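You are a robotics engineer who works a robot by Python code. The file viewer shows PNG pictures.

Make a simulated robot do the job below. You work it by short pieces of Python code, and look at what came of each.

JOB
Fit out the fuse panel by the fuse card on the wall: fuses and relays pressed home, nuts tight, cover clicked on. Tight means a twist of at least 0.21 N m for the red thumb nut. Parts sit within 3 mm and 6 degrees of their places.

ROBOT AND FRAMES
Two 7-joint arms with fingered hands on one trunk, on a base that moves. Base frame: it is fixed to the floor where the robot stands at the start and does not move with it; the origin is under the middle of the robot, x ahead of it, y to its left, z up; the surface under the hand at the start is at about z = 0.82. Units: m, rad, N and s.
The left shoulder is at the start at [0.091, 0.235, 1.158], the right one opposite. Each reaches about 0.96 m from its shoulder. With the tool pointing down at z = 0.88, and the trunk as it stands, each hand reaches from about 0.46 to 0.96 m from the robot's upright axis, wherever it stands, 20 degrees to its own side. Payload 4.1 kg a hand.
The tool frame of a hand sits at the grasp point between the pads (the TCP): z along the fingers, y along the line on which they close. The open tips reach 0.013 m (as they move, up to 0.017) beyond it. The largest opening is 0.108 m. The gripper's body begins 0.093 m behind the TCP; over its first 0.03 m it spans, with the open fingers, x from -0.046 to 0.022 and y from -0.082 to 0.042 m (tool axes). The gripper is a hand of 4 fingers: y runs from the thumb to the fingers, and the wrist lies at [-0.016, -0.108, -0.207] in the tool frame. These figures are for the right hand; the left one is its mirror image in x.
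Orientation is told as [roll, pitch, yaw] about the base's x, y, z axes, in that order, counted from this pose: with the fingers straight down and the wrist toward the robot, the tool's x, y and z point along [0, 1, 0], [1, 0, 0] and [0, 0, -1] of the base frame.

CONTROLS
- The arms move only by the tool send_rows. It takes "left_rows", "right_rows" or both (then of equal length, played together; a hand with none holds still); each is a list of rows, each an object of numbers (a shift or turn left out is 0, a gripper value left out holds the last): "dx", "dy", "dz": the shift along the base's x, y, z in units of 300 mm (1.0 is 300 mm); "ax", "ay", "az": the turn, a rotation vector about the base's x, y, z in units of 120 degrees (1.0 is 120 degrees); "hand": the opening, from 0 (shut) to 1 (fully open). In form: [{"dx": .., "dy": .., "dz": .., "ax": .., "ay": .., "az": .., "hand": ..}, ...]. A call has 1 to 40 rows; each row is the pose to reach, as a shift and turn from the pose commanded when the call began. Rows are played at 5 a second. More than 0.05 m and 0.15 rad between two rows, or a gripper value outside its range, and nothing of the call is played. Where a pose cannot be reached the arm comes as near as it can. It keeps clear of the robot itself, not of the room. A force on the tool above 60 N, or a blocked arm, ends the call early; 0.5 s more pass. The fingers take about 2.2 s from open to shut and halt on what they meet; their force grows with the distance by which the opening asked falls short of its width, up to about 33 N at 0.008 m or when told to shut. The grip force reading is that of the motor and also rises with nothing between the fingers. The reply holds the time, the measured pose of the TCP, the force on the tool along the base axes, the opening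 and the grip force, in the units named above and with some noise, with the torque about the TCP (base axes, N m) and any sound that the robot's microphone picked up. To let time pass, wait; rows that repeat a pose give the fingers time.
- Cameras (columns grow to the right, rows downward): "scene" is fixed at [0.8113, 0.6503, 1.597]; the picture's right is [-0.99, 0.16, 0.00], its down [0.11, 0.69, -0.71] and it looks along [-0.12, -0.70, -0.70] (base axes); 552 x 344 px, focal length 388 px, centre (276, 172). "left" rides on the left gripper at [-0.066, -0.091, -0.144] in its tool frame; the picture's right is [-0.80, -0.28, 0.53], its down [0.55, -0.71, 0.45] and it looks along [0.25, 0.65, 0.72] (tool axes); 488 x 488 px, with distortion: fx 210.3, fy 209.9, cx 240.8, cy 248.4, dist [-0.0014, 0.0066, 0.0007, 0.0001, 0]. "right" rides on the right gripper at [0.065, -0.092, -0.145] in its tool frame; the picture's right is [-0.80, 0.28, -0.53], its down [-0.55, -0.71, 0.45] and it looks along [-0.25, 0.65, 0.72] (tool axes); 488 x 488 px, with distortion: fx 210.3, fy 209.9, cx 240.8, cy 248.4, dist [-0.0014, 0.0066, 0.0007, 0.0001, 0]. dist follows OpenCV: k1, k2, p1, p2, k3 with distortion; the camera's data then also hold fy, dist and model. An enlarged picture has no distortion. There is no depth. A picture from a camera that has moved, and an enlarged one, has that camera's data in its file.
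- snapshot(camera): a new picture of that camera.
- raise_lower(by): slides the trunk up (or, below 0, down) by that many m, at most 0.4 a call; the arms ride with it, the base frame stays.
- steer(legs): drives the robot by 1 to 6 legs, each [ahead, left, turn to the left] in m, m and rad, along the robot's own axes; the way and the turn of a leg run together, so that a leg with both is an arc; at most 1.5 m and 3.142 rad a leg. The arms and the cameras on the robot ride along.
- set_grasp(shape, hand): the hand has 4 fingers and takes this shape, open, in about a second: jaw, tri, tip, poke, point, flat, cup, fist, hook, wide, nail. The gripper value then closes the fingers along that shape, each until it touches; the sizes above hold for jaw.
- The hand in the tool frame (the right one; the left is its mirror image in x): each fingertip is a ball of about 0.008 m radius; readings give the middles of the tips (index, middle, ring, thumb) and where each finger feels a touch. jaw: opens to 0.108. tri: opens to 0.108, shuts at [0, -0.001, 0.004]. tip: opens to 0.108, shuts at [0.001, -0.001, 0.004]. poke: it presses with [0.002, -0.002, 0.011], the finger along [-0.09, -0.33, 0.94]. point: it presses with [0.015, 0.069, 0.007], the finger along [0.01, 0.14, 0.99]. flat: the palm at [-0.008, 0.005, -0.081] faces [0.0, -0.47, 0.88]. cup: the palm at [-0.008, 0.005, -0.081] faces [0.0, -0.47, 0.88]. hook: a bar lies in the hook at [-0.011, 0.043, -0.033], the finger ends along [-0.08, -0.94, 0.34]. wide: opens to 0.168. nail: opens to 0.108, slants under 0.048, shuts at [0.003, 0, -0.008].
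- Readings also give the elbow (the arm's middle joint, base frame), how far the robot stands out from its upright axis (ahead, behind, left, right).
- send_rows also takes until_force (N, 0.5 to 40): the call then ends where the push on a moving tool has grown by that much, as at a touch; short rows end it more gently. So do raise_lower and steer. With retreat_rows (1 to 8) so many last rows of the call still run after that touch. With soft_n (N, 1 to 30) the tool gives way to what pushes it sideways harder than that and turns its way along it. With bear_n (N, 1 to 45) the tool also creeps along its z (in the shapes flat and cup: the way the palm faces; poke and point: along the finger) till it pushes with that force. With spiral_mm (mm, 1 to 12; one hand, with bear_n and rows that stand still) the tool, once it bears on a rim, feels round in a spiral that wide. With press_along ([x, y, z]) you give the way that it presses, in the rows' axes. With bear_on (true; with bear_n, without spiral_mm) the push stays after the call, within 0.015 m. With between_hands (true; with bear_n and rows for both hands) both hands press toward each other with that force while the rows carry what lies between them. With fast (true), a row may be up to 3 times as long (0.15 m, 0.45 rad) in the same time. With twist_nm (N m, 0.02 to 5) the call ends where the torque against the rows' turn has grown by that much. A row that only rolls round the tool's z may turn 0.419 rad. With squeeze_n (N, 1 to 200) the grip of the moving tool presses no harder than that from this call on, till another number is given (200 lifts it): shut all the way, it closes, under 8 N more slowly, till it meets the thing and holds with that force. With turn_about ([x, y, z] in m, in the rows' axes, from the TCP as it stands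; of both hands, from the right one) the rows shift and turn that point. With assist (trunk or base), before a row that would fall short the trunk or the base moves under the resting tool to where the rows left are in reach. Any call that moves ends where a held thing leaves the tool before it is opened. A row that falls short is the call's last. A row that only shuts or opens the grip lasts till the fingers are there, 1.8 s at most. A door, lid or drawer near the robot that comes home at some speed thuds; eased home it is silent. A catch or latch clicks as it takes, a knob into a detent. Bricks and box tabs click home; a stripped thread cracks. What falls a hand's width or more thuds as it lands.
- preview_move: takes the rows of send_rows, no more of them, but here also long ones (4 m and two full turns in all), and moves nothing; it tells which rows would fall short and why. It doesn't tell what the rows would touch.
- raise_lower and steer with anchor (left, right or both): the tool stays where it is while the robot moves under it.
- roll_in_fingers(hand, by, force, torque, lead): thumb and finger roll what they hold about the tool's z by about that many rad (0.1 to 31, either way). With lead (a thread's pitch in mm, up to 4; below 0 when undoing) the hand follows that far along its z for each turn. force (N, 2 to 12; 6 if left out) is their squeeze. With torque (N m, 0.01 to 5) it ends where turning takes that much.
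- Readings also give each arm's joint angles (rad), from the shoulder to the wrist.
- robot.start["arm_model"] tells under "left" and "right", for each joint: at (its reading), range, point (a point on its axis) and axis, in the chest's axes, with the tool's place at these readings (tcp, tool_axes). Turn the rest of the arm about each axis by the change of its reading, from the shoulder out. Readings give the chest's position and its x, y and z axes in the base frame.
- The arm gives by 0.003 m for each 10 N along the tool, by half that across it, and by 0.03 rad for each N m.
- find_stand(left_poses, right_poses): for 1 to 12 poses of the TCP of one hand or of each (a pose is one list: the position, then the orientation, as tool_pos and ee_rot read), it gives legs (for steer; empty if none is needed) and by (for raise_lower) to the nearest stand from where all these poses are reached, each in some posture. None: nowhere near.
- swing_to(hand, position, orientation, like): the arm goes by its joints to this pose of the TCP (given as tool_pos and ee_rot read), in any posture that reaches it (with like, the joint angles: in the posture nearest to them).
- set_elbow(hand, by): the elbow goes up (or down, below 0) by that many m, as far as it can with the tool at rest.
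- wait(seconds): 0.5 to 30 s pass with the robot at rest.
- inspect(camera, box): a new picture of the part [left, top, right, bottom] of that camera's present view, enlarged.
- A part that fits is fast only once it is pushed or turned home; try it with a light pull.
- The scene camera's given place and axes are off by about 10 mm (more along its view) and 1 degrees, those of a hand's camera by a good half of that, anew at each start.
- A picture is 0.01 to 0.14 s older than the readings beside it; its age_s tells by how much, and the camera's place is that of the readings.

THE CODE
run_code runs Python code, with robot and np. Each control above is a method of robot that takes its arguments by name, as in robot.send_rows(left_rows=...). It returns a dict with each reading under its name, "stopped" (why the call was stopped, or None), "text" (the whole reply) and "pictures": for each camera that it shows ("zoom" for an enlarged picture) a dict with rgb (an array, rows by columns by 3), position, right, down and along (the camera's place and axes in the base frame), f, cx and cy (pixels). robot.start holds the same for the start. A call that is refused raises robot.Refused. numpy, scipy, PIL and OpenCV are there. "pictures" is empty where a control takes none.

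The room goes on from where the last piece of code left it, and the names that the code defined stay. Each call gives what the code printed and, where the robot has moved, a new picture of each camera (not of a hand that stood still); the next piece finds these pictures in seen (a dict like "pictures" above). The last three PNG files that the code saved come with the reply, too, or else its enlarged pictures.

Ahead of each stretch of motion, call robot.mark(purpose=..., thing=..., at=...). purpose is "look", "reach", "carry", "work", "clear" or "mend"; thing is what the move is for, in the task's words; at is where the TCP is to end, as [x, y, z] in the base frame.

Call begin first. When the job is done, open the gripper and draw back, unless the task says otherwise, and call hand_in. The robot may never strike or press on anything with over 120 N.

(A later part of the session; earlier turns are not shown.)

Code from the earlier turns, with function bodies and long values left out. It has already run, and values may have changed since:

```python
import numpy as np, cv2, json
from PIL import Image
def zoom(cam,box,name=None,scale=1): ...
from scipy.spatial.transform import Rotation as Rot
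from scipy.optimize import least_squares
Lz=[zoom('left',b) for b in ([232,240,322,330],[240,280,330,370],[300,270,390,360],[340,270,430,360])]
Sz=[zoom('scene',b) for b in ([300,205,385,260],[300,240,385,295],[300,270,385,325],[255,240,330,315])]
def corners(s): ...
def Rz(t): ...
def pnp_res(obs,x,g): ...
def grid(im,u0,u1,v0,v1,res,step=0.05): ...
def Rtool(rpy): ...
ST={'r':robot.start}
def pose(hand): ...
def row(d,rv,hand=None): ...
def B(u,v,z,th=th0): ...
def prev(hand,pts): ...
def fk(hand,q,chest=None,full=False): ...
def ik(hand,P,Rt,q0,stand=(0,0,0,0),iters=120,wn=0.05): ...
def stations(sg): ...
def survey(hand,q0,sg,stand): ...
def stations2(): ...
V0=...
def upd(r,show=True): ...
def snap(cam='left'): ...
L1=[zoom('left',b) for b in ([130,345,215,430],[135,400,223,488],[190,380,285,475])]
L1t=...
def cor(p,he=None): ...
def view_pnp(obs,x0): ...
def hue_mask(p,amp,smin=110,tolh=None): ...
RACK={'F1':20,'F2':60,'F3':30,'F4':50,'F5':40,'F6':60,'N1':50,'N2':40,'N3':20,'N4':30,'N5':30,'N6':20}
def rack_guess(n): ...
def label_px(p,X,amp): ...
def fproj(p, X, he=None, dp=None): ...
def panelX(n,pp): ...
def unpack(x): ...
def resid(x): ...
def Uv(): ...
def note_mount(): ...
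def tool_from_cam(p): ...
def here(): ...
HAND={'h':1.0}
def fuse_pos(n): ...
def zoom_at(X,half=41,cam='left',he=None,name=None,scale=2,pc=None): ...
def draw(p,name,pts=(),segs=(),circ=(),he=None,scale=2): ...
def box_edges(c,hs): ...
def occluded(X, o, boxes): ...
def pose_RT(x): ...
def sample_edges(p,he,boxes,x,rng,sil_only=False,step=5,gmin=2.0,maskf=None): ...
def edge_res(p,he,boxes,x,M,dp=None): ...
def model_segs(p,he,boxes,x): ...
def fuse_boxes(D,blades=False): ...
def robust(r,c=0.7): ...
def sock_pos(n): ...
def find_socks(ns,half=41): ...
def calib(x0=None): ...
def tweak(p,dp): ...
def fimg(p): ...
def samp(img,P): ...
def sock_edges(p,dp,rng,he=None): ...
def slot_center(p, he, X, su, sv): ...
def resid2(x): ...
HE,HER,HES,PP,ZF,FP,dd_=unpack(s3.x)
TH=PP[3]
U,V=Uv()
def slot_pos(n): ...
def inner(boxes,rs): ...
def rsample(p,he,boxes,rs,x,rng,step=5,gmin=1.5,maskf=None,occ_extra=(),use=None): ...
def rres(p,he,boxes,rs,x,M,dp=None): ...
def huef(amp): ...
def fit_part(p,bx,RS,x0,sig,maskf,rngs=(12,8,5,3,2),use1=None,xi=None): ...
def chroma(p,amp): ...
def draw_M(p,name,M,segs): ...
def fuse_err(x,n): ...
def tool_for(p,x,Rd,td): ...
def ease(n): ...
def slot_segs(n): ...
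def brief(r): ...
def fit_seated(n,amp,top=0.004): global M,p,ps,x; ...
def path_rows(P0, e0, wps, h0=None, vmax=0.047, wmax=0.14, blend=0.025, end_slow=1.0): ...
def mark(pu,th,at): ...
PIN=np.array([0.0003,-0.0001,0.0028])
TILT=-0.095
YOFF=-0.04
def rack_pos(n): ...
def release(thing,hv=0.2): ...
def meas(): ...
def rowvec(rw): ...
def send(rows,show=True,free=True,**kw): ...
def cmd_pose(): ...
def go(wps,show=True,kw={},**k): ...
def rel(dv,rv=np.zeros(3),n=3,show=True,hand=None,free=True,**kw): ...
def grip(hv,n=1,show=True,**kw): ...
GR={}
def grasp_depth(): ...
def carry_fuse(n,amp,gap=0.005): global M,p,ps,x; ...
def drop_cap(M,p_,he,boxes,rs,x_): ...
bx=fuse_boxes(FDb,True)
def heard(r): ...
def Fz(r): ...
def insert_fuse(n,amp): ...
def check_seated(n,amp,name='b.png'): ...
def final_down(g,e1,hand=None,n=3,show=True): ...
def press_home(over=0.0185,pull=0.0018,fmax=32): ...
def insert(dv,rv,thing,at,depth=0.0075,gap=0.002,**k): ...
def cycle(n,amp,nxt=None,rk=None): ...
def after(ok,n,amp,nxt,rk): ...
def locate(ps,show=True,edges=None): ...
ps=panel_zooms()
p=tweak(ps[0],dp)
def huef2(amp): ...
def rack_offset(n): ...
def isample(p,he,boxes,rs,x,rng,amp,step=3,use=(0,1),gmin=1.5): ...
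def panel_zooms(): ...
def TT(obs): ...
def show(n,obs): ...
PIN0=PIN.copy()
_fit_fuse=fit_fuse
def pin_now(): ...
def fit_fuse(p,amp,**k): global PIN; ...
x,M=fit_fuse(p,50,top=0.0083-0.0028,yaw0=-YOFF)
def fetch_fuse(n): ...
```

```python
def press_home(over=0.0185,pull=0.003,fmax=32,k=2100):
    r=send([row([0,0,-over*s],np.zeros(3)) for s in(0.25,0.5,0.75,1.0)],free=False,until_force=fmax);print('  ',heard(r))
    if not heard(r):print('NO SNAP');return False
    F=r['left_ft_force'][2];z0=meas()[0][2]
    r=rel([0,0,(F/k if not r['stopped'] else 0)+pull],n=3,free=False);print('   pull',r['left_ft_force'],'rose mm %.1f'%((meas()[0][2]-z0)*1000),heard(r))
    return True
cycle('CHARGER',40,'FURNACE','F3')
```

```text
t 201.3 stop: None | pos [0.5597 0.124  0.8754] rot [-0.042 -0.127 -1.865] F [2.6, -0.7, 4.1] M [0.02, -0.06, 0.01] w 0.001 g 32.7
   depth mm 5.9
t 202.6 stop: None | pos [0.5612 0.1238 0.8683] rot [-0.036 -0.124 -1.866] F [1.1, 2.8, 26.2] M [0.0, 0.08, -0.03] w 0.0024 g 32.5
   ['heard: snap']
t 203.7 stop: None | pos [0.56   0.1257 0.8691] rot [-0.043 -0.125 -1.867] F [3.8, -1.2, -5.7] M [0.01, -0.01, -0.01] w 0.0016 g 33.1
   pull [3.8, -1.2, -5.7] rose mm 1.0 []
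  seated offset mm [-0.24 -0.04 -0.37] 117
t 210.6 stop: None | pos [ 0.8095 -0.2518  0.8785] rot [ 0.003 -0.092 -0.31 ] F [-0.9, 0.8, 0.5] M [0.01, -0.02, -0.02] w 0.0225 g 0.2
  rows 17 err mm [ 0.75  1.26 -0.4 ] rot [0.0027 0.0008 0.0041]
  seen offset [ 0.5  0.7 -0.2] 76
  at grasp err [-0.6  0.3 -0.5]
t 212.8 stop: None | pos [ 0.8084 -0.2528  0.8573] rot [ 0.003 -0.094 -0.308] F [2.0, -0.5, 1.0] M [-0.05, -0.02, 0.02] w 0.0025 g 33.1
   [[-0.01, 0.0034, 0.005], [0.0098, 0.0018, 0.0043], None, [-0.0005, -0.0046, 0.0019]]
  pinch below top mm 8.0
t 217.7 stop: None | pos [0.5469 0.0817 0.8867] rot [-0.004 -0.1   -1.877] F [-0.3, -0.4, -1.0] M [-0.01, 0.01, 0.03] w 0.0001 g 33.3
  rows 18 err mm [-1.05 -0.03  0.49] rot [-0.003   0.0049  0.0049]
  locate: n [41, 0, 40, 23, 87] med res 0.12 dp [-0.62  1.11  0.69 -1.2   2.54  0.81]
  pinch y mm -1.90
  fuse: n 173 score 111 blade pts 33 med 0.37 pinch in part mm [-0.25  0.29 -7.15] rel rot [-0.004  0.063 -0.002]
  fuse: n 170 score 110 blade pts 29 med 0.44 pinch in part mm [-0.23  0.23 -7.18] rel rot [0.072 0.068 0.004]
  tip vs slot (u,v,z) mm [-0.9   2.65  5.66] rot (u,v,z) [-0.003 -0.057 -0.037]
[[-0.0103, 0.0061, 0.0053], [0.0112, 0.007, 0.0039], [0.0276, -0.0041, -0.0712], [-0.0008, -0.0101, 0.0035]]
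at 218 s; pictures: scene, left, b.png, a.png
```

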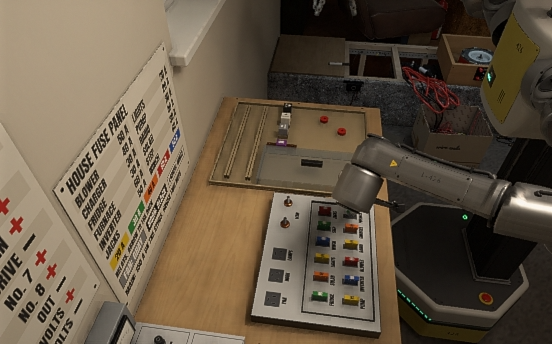

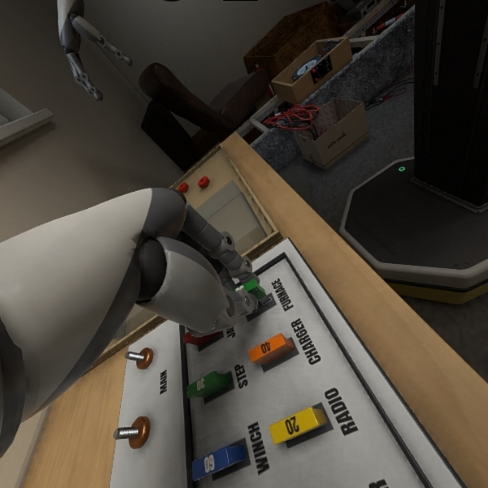

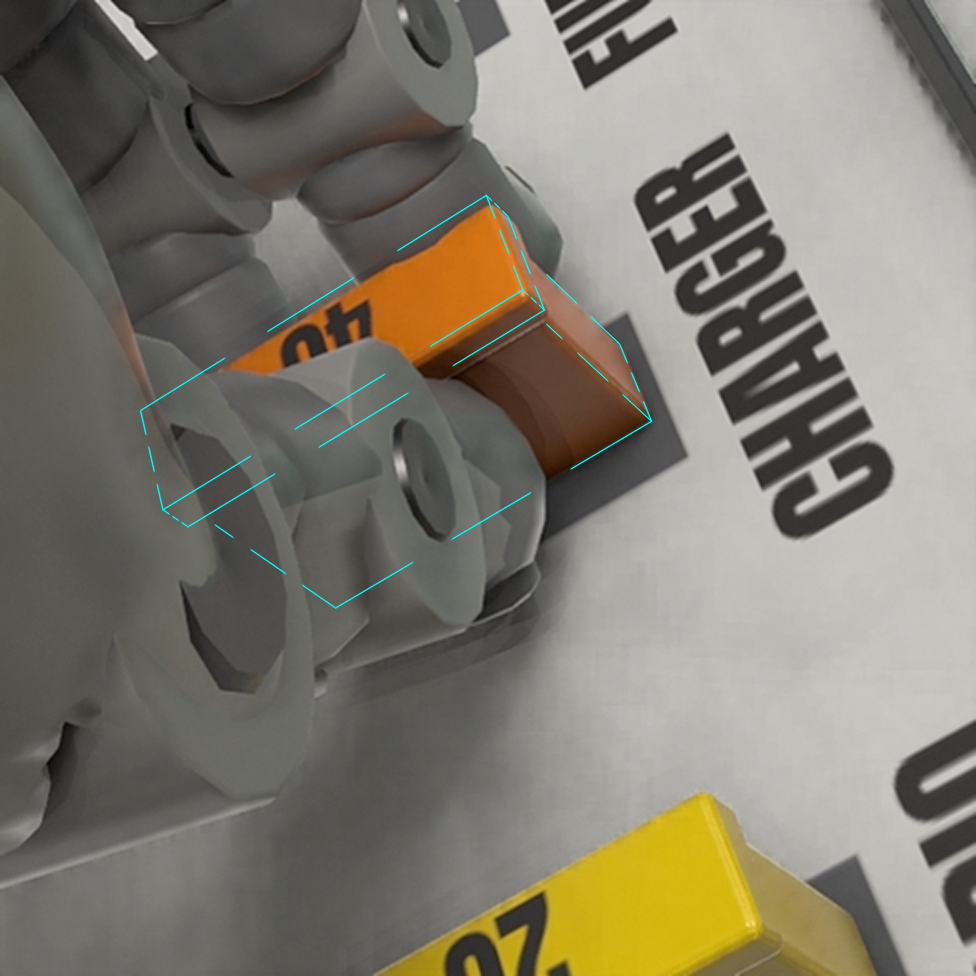

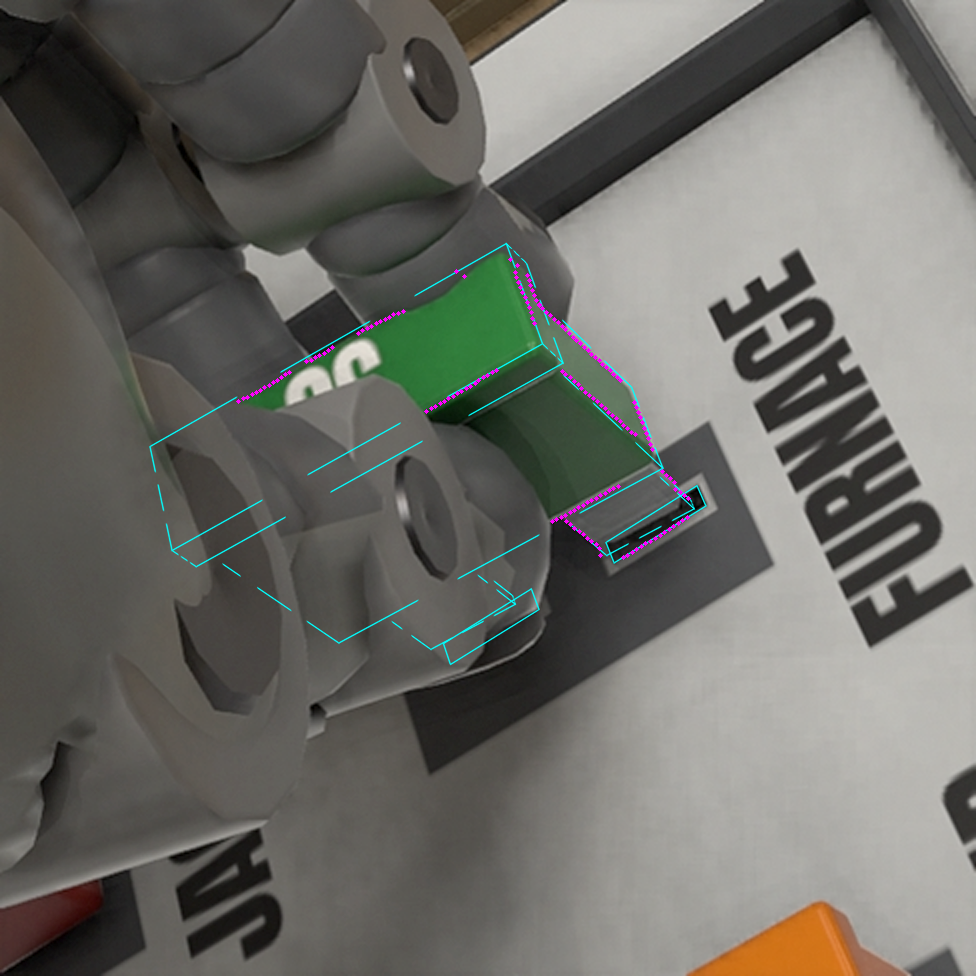

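```python
x1,M1=fit_fuse(p,30,top=GR['d']-0.0028,yaw0=-YOFF,blades=False);fuse_err(x1,'FURNACE')
draw(p,'a.png',segs=model_segs(p,HE,bx,x1));im=Image.open('a.png').crop((480,380,780,640)).resize((900,780),Image.LANCZOS);im.save('a.png')
draw(p,'b.png');im=Image.open('b.png').crop((480,380,780,640)).resize((900,780),Image.LANCZOS);im.save('b.png')
```

```text
pinch y mm -1.90
  fuse: n 144 score 97 blade pts 0 med 0.37 pinch in part mm [-0.23  0.25 -7.21] rel rot [ 0.029  0.066 -0.01 ]
  fuse: n 144 score 96 blade pts 0 med 0.39 pinch in part mm [-0.23  0.23 -7.19] rel rot [ 0.082  0.066 -0.007]
  tip vs slot (u,v,z) mm [-0.83  1.71  5.74] rot (u,v,z) [-0.035 -0.06  -0.045]
at 218 s; pictures: a.png, b.png
```

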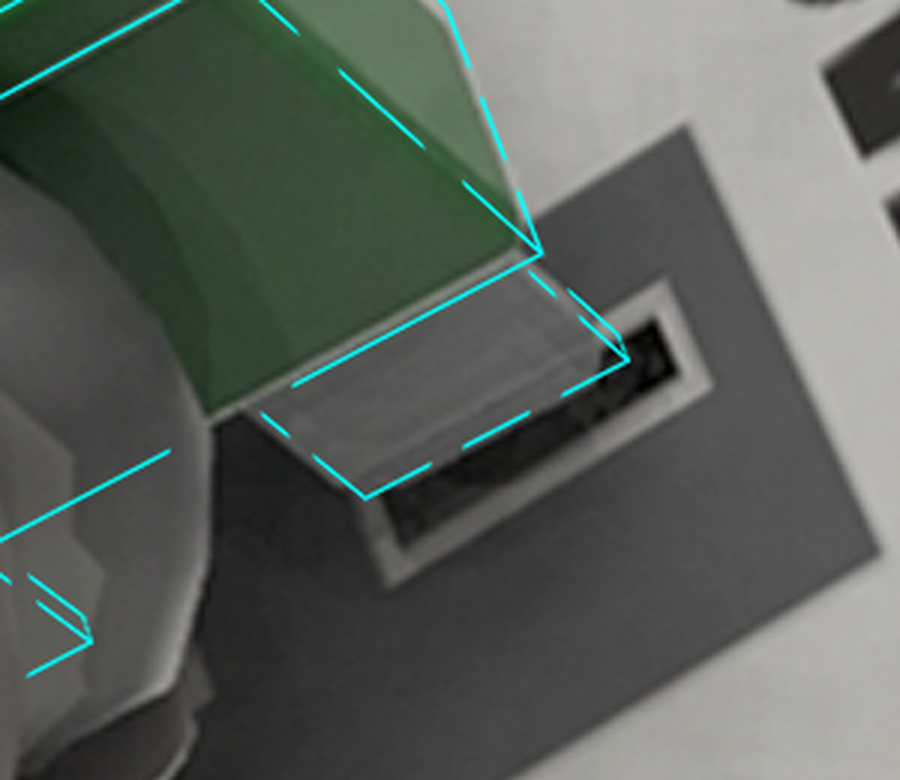

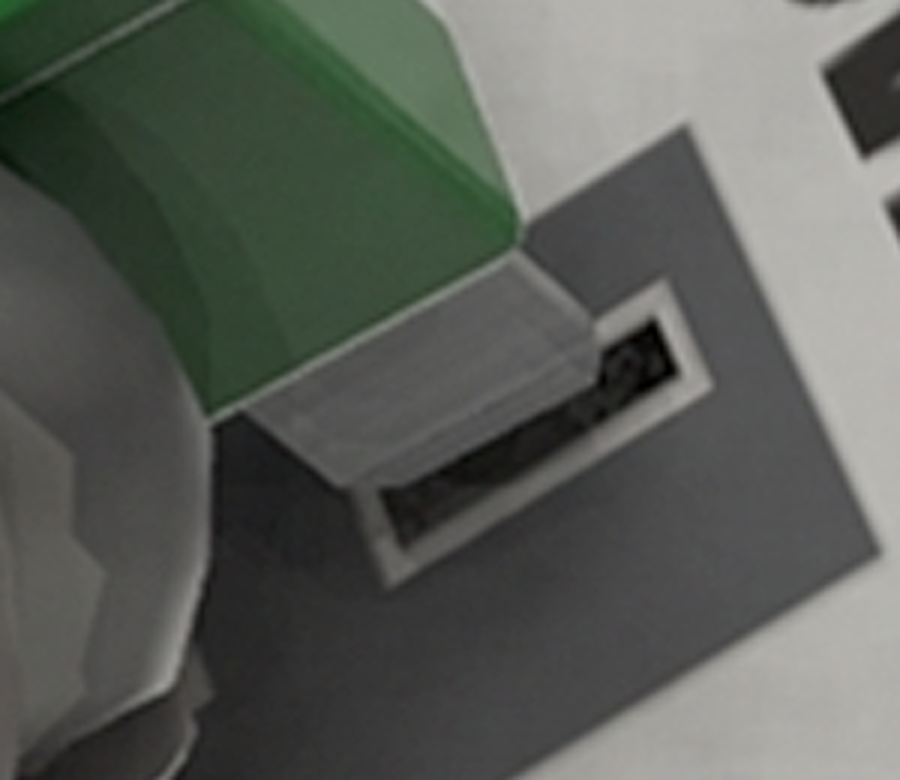

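```python
x=x1.copy();x[:3]+=0.0003*U
cycle('FURNACE',30)
Sr=zoom_at(B(0.71,-0.11,0.86),33,'scene',name='a.png');Rr=zoom_at(B(0.71,-0.14,0.86),45,'right',name='c.png')
```

```text
t 219.2 stop: None | pos [0.549  0.0773 0.8752] rot [-0.059 -0.064 -1.836] F [0.2, 0.3, 5.5] M [0.0, 0.07, 0.02] w 0.0001 g 33.5
   depth mm 6.0
t 220.5 stop: None | pos [0.5481 0.0778 0.8674] rot [-0.055 -0.061 -1.832] F [-3.9, 5.1, 27.9] M [0.12, 0.04, 0.0] w 0.0001 g 32.8
   ['heard: snap']
t 221.6 stop: None | pos [0.5489 0.0769 0.8689] rot [-0.061 -0.064 -1.833] F [-0.7, 0.5, -6.7] M [-0.04, 0.01, 0.0] w 0.0001 g 32.9
   pull [-0.7, 0.5, -6.7] rose mm 1.7 []
  seated offset mm [-0.11  0.07  0.25] 105
at 222 s; pictures: scene, left, b.png, a.png, c.png
```

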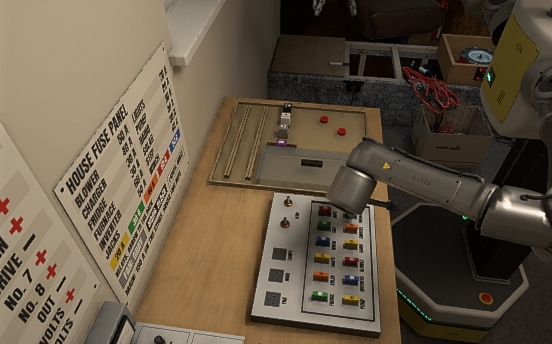

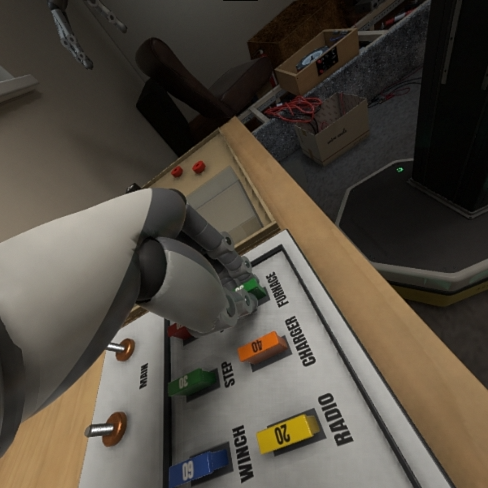

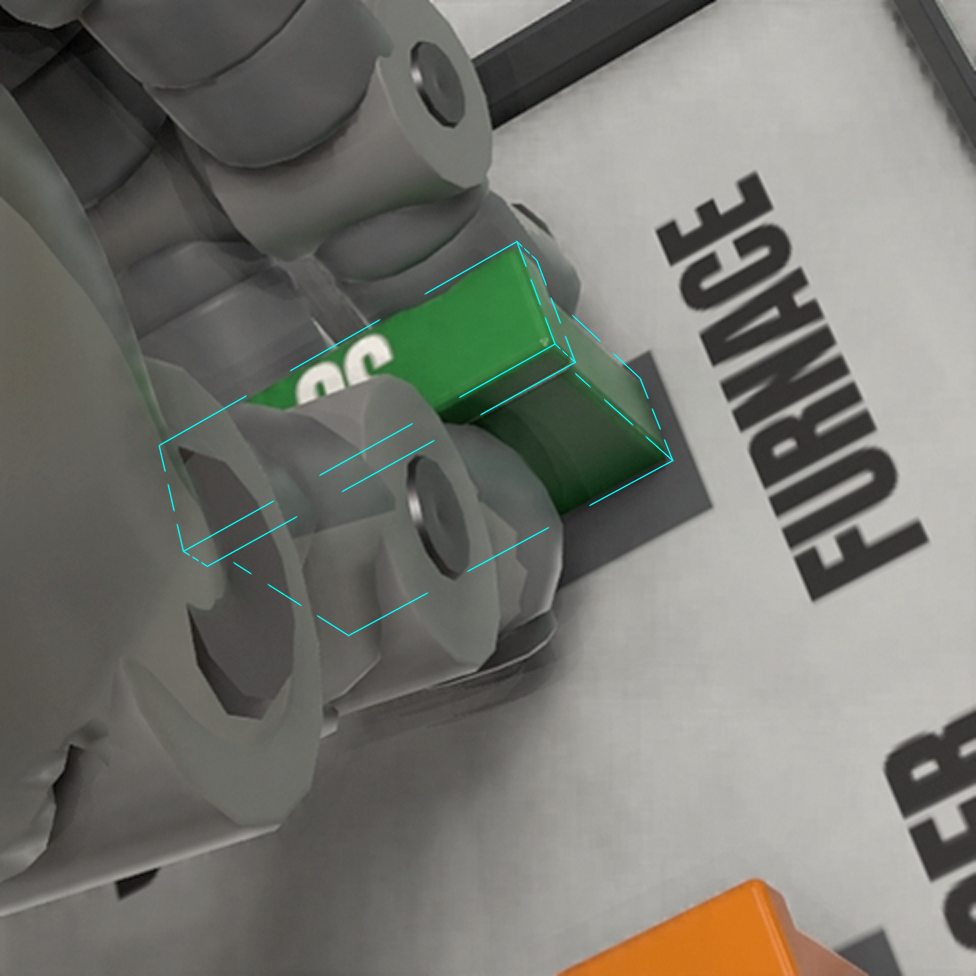

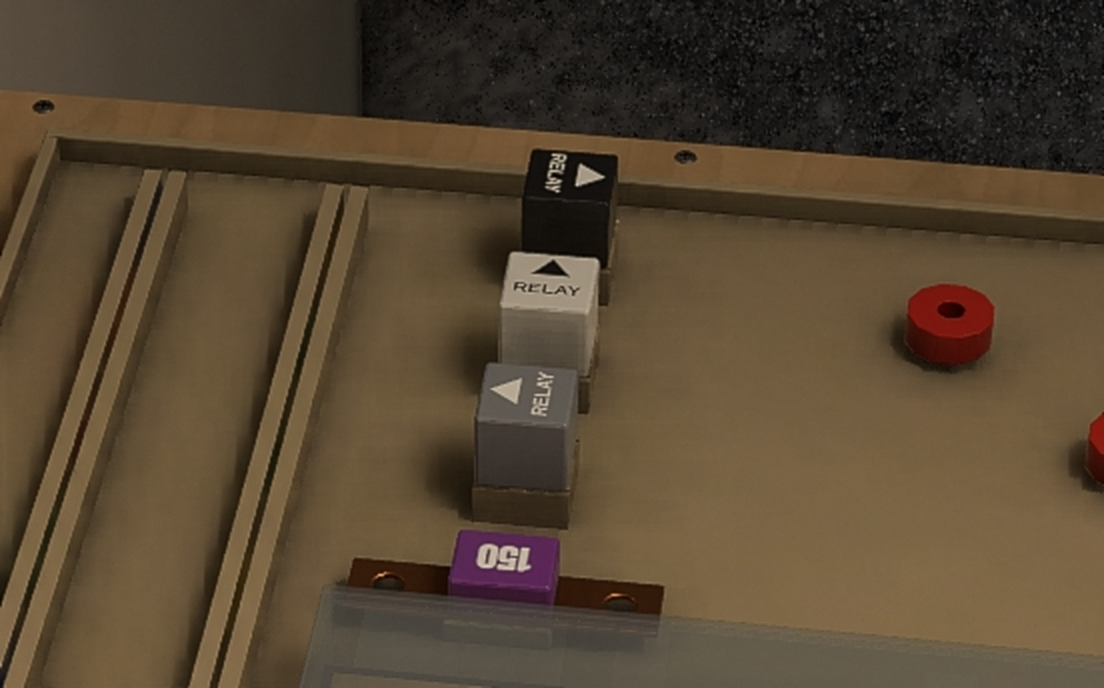

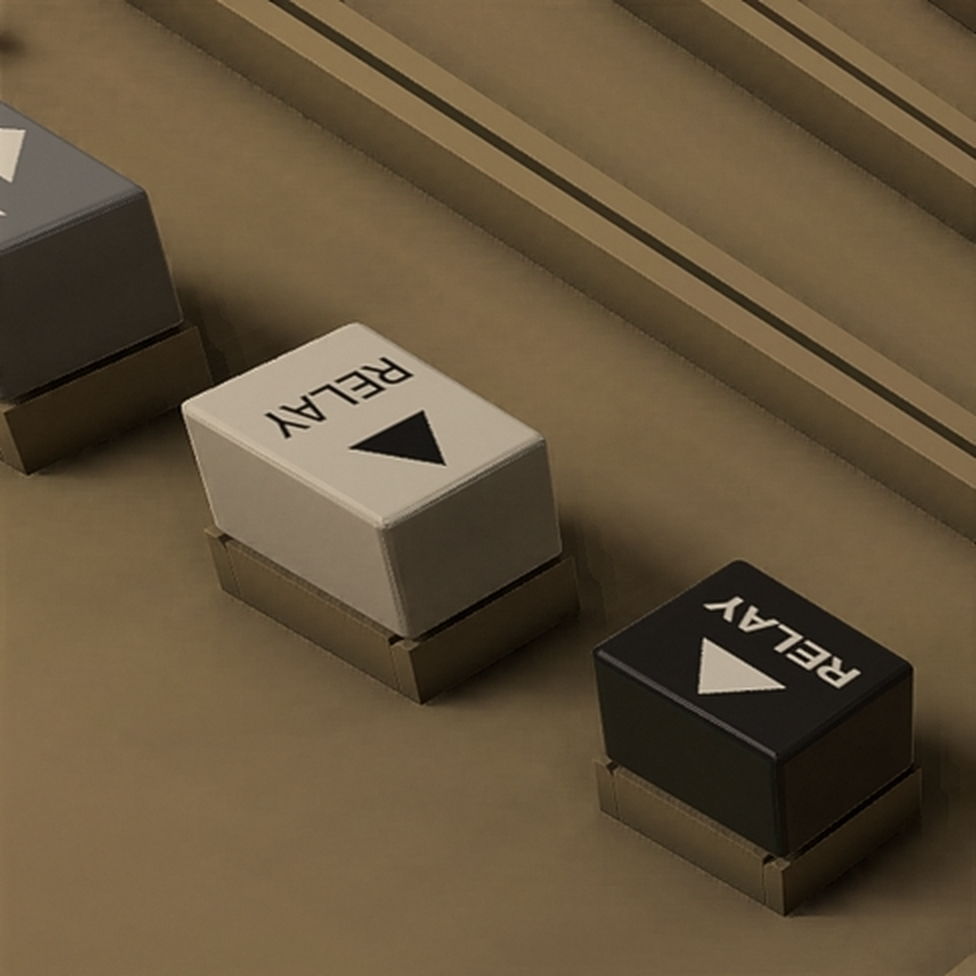

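```python
def T2B(u,v,z): return Rz(TH)@np.array([u,v,z])
Xw=show('white arrow tip',[(Rr,HER,[445,465]),(Sr,HES,[553,259]),(L1t[3],HE,[440,706])])
Xb=show('black arrow tip',[(Rr,HER,[699,694]),(Sr,HES,[605,177]),(L1t[3],HE,[783,576])])
def relay_box(D): return [((0,0,-D[2]/2),(D[0]/2,D[1]/2,D[2]/2))]
RD=np.array([0.028,0.028,0.025]);rrel=0.001
RP={'gray':T2B(0.712,-0.088,Xw[2]),'white':T2B(0.712,-0.144,Xw[2]),'black':T2B(0.712,-0.2,Xw[2])}
vws=[(Rr,HER),(Sr,HES),(L1t[3],HE),(L1t[2],HE),(V0['R'][3],HER),(V0['R'][4],HER)]
for k in RP:
    x_=np.r_[RP[k],0,0,TH];D=RD.copy();off=np.zeros((len(vws),3))
    for rng in(14,10,6,3,2):
        Ms=[]
        for (q,he),o_ in zip(vws,off):
            M_=np.vstack([rsample(q,he,relay_box(D),[rrel],x_+np.r_[o_,0,0,0],rng,step=4,gmin=2),isample(q,he,relay_box(D),[rrel],x_+np.r_[o_,0,0,0],rng,None,step=4)]);Ms.append(M_)
        def f(y):
            oo=y[7:].reshape(-1,3)
            return np.concatenate([robust(rres(q,he,relay_box(y[4:7]),[rrel],np.r_[y[:3]+o_,0,0,y[3]],M_),max(0.7,rng/3)) for (q,he),M_,o_ in zip(vws,Ms,oo)]+[y[7:]/0.0003])
        so=least_squares(f,np.r_[x_[:3],x_[5],D,off.ravel()],x_scale=0.001);x_=np.r_[so.x[:3],0,0,so.x[3]];D=so.x[4:7];off=so.x[7:].reshape(-1,3)
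    RP[k]=x_[:3];print(k,x_[:3]@Rz(TH)*1000,'yaw',x_[5]-TH,D*1000,[len(m) for m in Ms],np.median(np.abs(so.fun)))
    if k=='white':draw(Rr,'a.png',segs=model_segs(Rr,HER,relay_box(D),x_+np.r_[off[0],0,0,0]),he=HER)
# relay slots
Sk=zoom_at(sock_pos('HORN'),31,'scene',name='b.png')
sets=[([tweak(q,locate(Lz,False)) for q in Lz[:1]],HE),([tweak(q,locate(L1,False)) for q in L1[:1]],HE),([Sz[3],Sk],HES)]
for n in('LAMPS','HORN','FAN'):
    c0=sock_pos(n)+0.0117*((sock_pos(n)-PP[:3])@V)*V+0.0013*U+[0,0,0.0003]
    for zs,he in sets:
        o=[]
        for du,dv_,su,sv in((0.0085,0,0.001,0.0036),(-0.003,0.0085,0.0036,0.001),(-0.003,-0.0085,0.0036,0.001)):
            c=[slot_center(q,he,c0+du*U+dv_*V,su,sv) for q in zs];c=[a for a in c if a is not None]
            o.append(((np.mean(c,0)-PP[:3])@Rz(TH)*1000)[:2] if c else np.full(2,np.nan))
        print(n,np.round(np.array(o).ravel(),2),'field',np.round((sock_pos(n)-PP[:3])@Rz(TH)*1000,2))
```

```text
white arrow tip [ 712.  -158.6  866. ] miss 0.4
black arrow tip [ 701.  -203.8  865.9] miss 0.4
gray [711.9268 -91.0298 865.8158] yaw 0.012041266585403498 [27.501  29.8173 26.2141] [74, 73, 24, 139, 94, 91] 0.3752936585416324
white [ 711.9431 -148.0578  865.5379] yaw -0.0013952855437109335 [28.0174 27.8622 24.7041] [186, 69, 148, 98, 104, 142] 0.19639880078842317
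black [ 711.8153 -204.0445  866.1562] yaw 0.0008249997205934667 [27.5042 27.3889 25.6774] [165, 60, 138, 0, 0, 141] 0.20496093725687342
LAMPS [136.97  18.11 125.52  25.53 125.52  10.48] field [128.02  17.76   0.  ]
LAMPS [136.94  18.04 125.51  25.48 125.51  10.43] field [128.02  17.76   0.  ]
LAMPS [136.99  18.13 125.52  25.57 125.53  10.48] field [128.02  17.76   0.  ]
HORN [136.94  74.05 125.51  81.48 125.51  66.43] field [128.02  73.11   0.  ]
HORN [136.93  74.03 125.49  81.44 125.49  66.39] field [128.02  73.11   0.  ]
HORN [136.98  74.09 125.54  81.56 125.53  66.49] field [128.02  73.11   0.  ]
FAN [136.92 130.01 125.49 137.41 125.5  122.38] field [128.02 128.47   0.  ]
FAN [136.93 129.96 125.49 137.45 125.5  122.39] field [128.02 128.47   0.  ]
FAN [136.98 130.13 125.53 137.56 125.53 122.49] field [128.02 128.47   0.  ]
at 222 s; pictures: a.png, b.png
```

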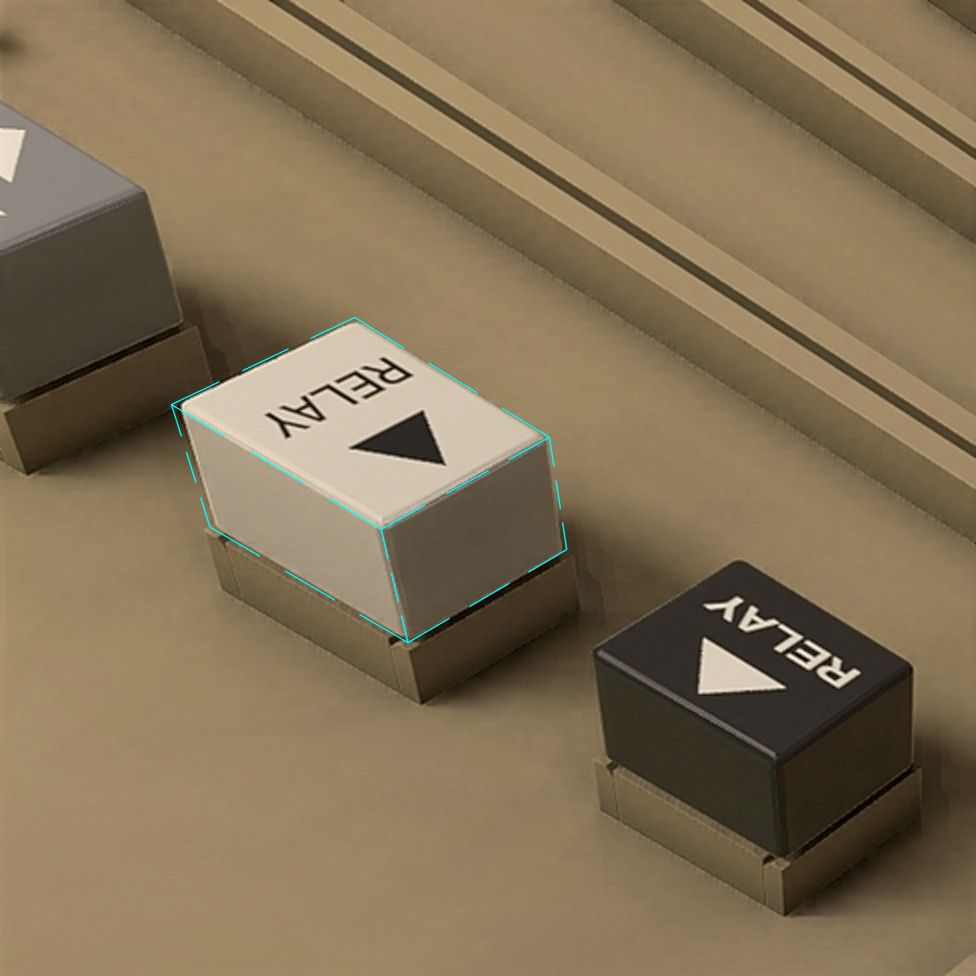

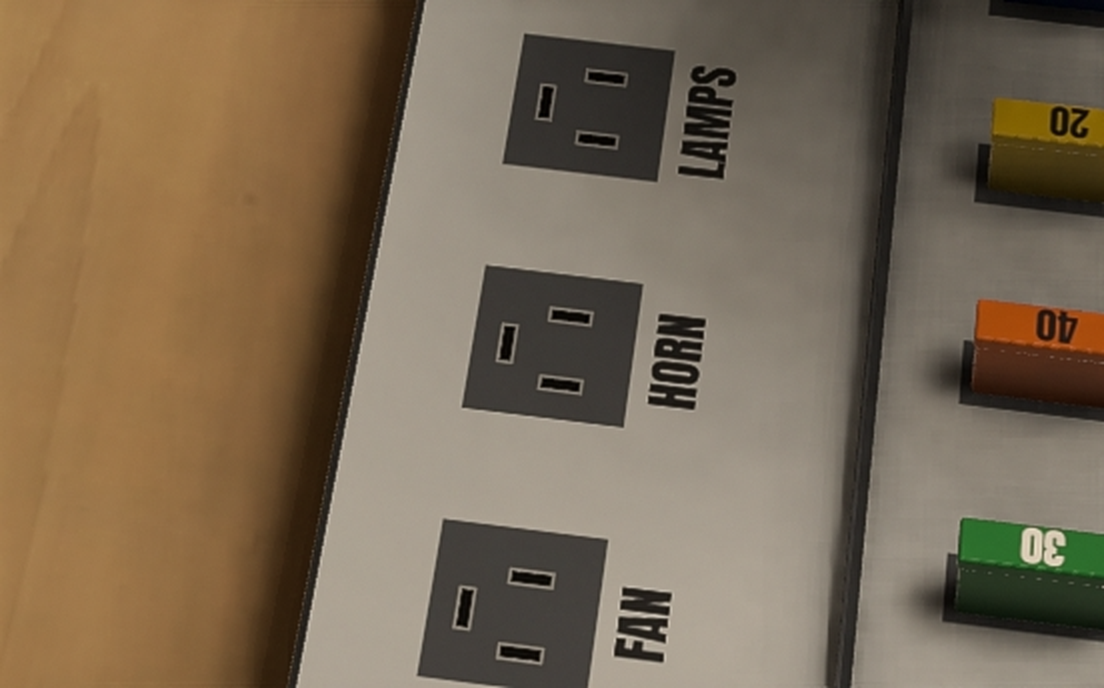

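```python
RD=np.array([0.028,0.028,0.025]);ZR=0.8658
RP={k:T2B(0.7119,v,ZR) for k,v in(('gray',-0.092),('white',-0.148),('black',-0.204))}
RSK={k:PP[:3]+0.1295*U+v*V for k,v in(('LAMPS',0.018),('HORN',0.074),('FAN',0.130))}
TR=-0.035;PINR=np.array([0.0005,-0.0003,0.0035])
P,e=cmd_pose()
def pv(pts):
    P,e=cmd_pose();rows=[]
    for X,yaw in pts:rows.append(row(X-P,[0,0,yaw-e[2]]))
    print(robot.preview_move(left_rows=rows)['text'].split('\n')[0])
up=np.array([0,0,0.06])
pv([(RP['white']+up,TH),(RP['white'],TH),(RSK['LAMPS']+up+[0,0,0.02],TH+np.pi/2),(RSK['LAMPS']+[0,0,0.015],TH+np.pi/2),(RSK['LAMPS']+up,TH+np.pi/2),(RP['black']+up,TH-np.pi/2),(RP['black'],TH-np.pi/2),(RP['black']+up,TH-np.pi/2),(RSK['HORN']+up+[0,0,0.02],TH+np.pi/2),(RSK['HORN']+[0,0,0.015],TH+np.pi/2),(RP['gray']+up,TH),(RSK['FAN']+[0,0,0.015],TH)])
def fit_box(q,x0,sig,D=None,rngs=(12,8,5,3,2),starts=None,pri=None,keep=None,r_=0.001):
    bxs=relay_box(RD if D is None else D);best=None;pri=pri or (lambda y:(y-x0)/sig)
    for st in (starts if starts is not None else [np.zeros(6)]):
        x_=x0+st
        for rng in rngs:
            M_=np.vstack([rsample(q,HE,bxs,[r_],x_,rng,step=4,gmin=1.5),isample(q,HE,bxs,[r_],x_,max(rng,3),None,step=4,gmin=1.0)])
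            if keep is not None:M_=M_[keep(M_)]
            w=np.where(M_[:,7]>0,0.5,1.0)
            x_=least_squares(lambda y:np.r_[robust(rres(q,HE,bxs,[r_],y,M_)*w,max(0.6,rng/3))*0.6,pri(y)],x_,x_scale=0.001,max_nfev=15).x
        rs_=rres(q,HE,bxs,[r_],x_,M_)*w;sc=np.exp(-0.5*(rs_/0.6)**2).sum()-0.5*np.sum(pri(x_)**2)
        if best is None or sc>best[0]:best=(sc,x_,M_)
    return best
def cross_starts(a=0.002): return [np.r_[s[0]*U*a+s[1]*V*a,0,0,0] for s in((0,0),(1,0),(-1,0),(0,1),(0,-1))]
def reach_relay(k,yaw,ho=0.38):
    e1=np.array([0,TR,TH+yaw]);g=RP[k]+[0,0,-0.009]-Rtool(e1)@PINR
    P,e=cmd_pose();mark('reach',k+' relay',g)
    top=np.array([P[0],P[1],0.918]);dirn=(g-P)*[1,1,0];dirn/=np.linalg.norm(dirn)
    go([(top,e,HAND['h']),(top+0.05*dirn+[0,0,0.008],e+(e1-e)*0.12,ho),(np.array([g[0],g[1],0.915]),e1,ho),(g+[0,0,0.024],e1,ho)],blend=0.022)
    q=zoom_at(RP[k]+[0,0,-0.01],45);x0=np.r_[RP[k],0,0,TH]
    sc,xf,Mf=fit_box(q,x0,np.array([.003,.003,.0004,.002,.002,.01]),starts=cross_starts())
    print('  seen offset',(xf[:3]-x0[:3])@Rz(TH)*1000,xf[5]-TH,sc);draw_M(q,'a.png',Mf,model_segs(q,HE,relay_box(RD),xf))
    GR.update(g=g,e1=e1,o=xf[:3]-x0[:3])
release('30 A fuse in FURNACE');reach_relay('white',0)
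```

```text
every row is in reach
t 228.4 stop: None | pos [ 0.6467 -0.3328  0.8857] rot [ 0.002 -0.035 -0.277] F [-0.4, 0.5, -0.5] M [0.01, 0.0, -0.03] w 0.0399 g 0.0
  rows 17 err mm [0.09 2.52 1.12] rot [ 0.001  -0.0002 -0.0036]
  seen offset [-1.0213  0.2755 -1.1981] -0.0006146880072970817 161.76919798115298
at 228 s; pictures: scene, left, a.png
```

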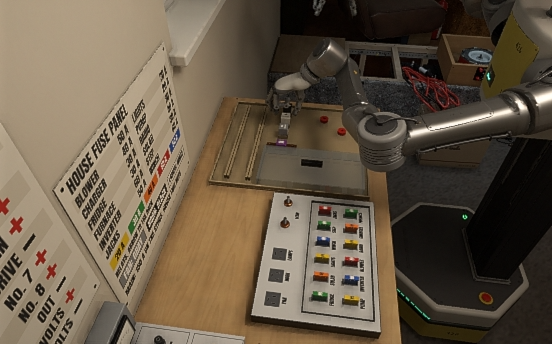

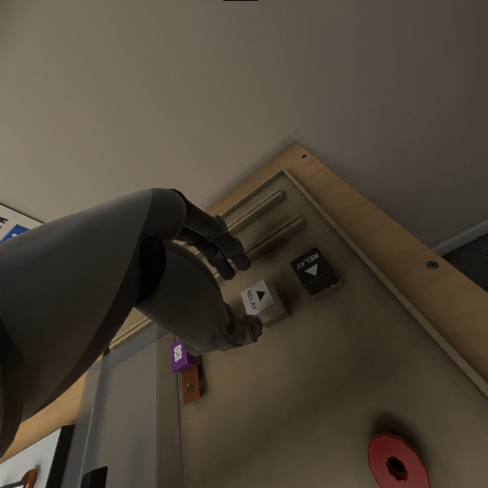

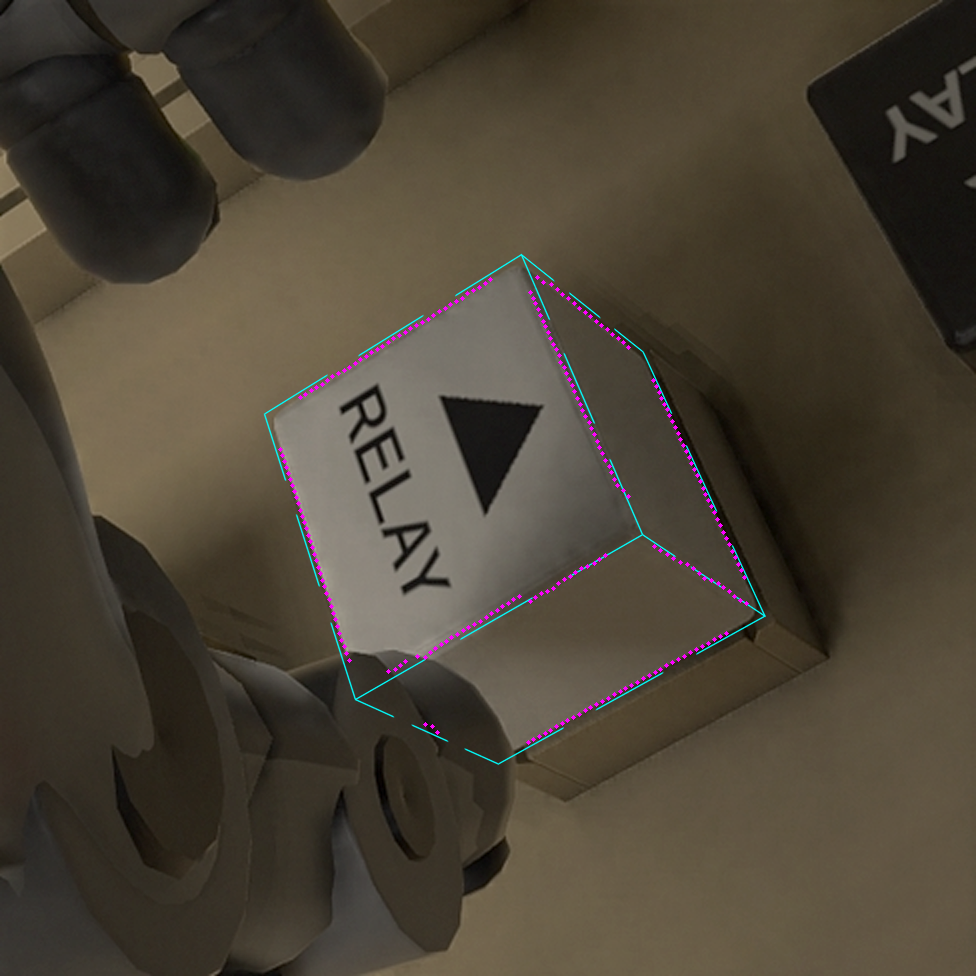

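```python
def grab(ztop,pin,dep,n=3,**kw):
    g,e1,o=GR['g'],GR['e1'],GR['o'];Pc,Rc=tool_from_cam(snap());Pm,Rm=meas()
    dv=0.65*(g+o-Pc)+0.35*(g-Pm);dv[2]=(g-Pm)[2];rv=Rot.from_matrix(Rtool(e1)@Rm.T).as_rotvec()*0.5
    rel(dv,rv,n=n,show=False);P1=meas()[0];print('  at grasp err',np.round((P1-g)@Rz(TH)*1000,1))
    r=grip(0.0,**kw);P,Rt=meas();GR['d']=0.6*(ztop-((P+P1)/2+Rt@pin)[2])+0.4*dep;print('  ',r['left_fingertips'],r.get('left_touch'),'depth',GR['d'])
    tc=r.get('left_touch');assert tc and tc[0] and tc[3],'not held'
PL=0.011
def carry_relay(k,n,yaw,gap=0.005):
    P,e=cmd_pose();e1=np.array([0,TR,TH+yaw]);g=RSK[n]+[0,0,RD[2]+PL+gap-GR['d']]-Rtool(e1)@PINR
    mark('carry','%s relay to %s'%(k,n),g-[0,0,PL+gap]);dirn=(g-P)*[1,1,0];dirn/=np.linalg.norm(dirn)
    go([(P+[0,0,0.045],e,None),(np.array([P[0],P[1],0.935])+0.05*dirn,e+(e1-e)*0.12,None),(np.array([g[0],g[1],0.935]),e1,None),(g,e1,None)],blend=0.025)
def all_zooms():
    pc=snap();Pt,Rt=tool_from_cam(pc)
    return [zoom_at(Pt+[0,0,-0.018],45,pc=pc)]+[zoom('left',b) for b in([200,130,320,250],[280,190,400,310],[320,280,460,420],[220,320,360,460],[110,320,250,460])]
def fit_relay(p):
    Pt,Rt=tool_from_cam(p);r=ST['r'];tc=r['left_touch'];ft=r['left_fingertips']
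    yc=0.6*((tc[0][1]+tc[1][1])/2+tc[3][1])/2+0.4*(((ft[0][1]+ft[1][1])/2+ft[3][1])/2+0.0004)
    c=Pt+Rt@[PINR[0],yc,PINR[2]];x0=np.r_[c+[0,0,GR['d']],0,0,TH];ty=Rt[:,1]
    def pri(y):
        R,t=pose_RT(y);l=c-t;ax=max((R[:,0],R[:,1]),key=lambda a:abs(a@ty));ay=np.cross(R[:,2],ax)
        return np.r_[l@ax/0.0004,l@ay/0.003,(l@R[:,2]+GR['d'])/0.0008,(y[3:]-x0[3:])/0.05]
    sc,x,M=fit_box(p,x0,None,starts=cross_starts(0.0015)+[np.r_[0,0,0,0,0,a] for a in(0.05,-0.05)],pri=pri)
    print('  relay: score %.0f n %d'%(sc,len(M)),'priors',np.round(pri(x),1));return x,M
def relay_err(x,n):
    R,t=pose_RT(x);e=(t+R@[0,0,-RD[2]-PL]-RSK[n])@Rz(TH);print('  pins vs socket mm',np.round(e*1000,2),'rot',np.round(Rot.from_matrix(R@Rz(TH).T).as_rotvec()@Rz(TH),3))
def rslot_segs(n):
    out=[]
    for du,dv_,su,sv in((0.0075,0,0.001,0.0036),(-0.004,0.0075,0.0036,0.001),(-0.004,-0.0075,0.0036,0.001)):
        c=[RSK[n]+(du+a*su)*U+(dv_+b*sv)*V+[0,0,0.0003] for a,b in((1,1),(1,-1),(-1,-1),(-1,1))];out+=[(c[i],c[i-1]) for i in range(4)]
    return out
def look_relay(n):
    global ps,p,x,M
    ps=all_zooms();dp=locate(ps);p=tweak(ps[0],dp);x,M=fit_relay(p);relay_err(x,n)
    draw_M(p,'a.png',M,model_segs(p,HE,relay_box(RD),x)+rslot_segs(n));draw(p,'b.png')
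grab(ZR,PINR,0.009);carry_relay('white','LAMPS',np.pi/2);look_relay('LAMPS')
```

```text
at grasp err [-0.2 -2.6 -0.2]
t 230.8 stop: None | pos [ 0.6447 -0.3373  0.86  ] rot [ 0.002 -0.035 -0.275] F [0.3, 0.4, -0.4] M [0.03, 0.02, -0.02] w 0.0214 g 32.6
   [[-0.0077, 0.02, 0.0039], [0.0099, 0.0204, 0.0041], [0.0283, -0.0071, -0.0646], [-0.0004, -0.0179, 0.0031]] [[-0.0092, 0.0152, 0.0045], [0.0098, 0.0149, 0.0028], None, [0.0007, -0.013, 0.003]] depth 0.00901435328768014
t 235.7 stop: None | pos [0.7409 0.1654 0.8896] rot [-0.001 -0.036  1.3  ] F [0.2, 0.3, 0.0] M [0.0, 0.03, 0.01] w 0.0208 g 32.9
  rows 18 err mm [0.39 0.51 1.29] rot [ 0.0012 -0.0008  0.0007]
  locate: n [49, 27, 0, 0, 6, 109] med res 0.09 dp [ 1.14 -0.44  1.23 -1.63 -0.27  2.67]
  relay: score 145 n 228 priors [ 1.6 -0.6  1.4 -0.7 -0.1  0.2]
  pins vs socket mm [-0.41  0.6   5.61] rot [-0.033 -0.007  0.011]
at 236 s; pictures: scene, left, a.png, b.png
```

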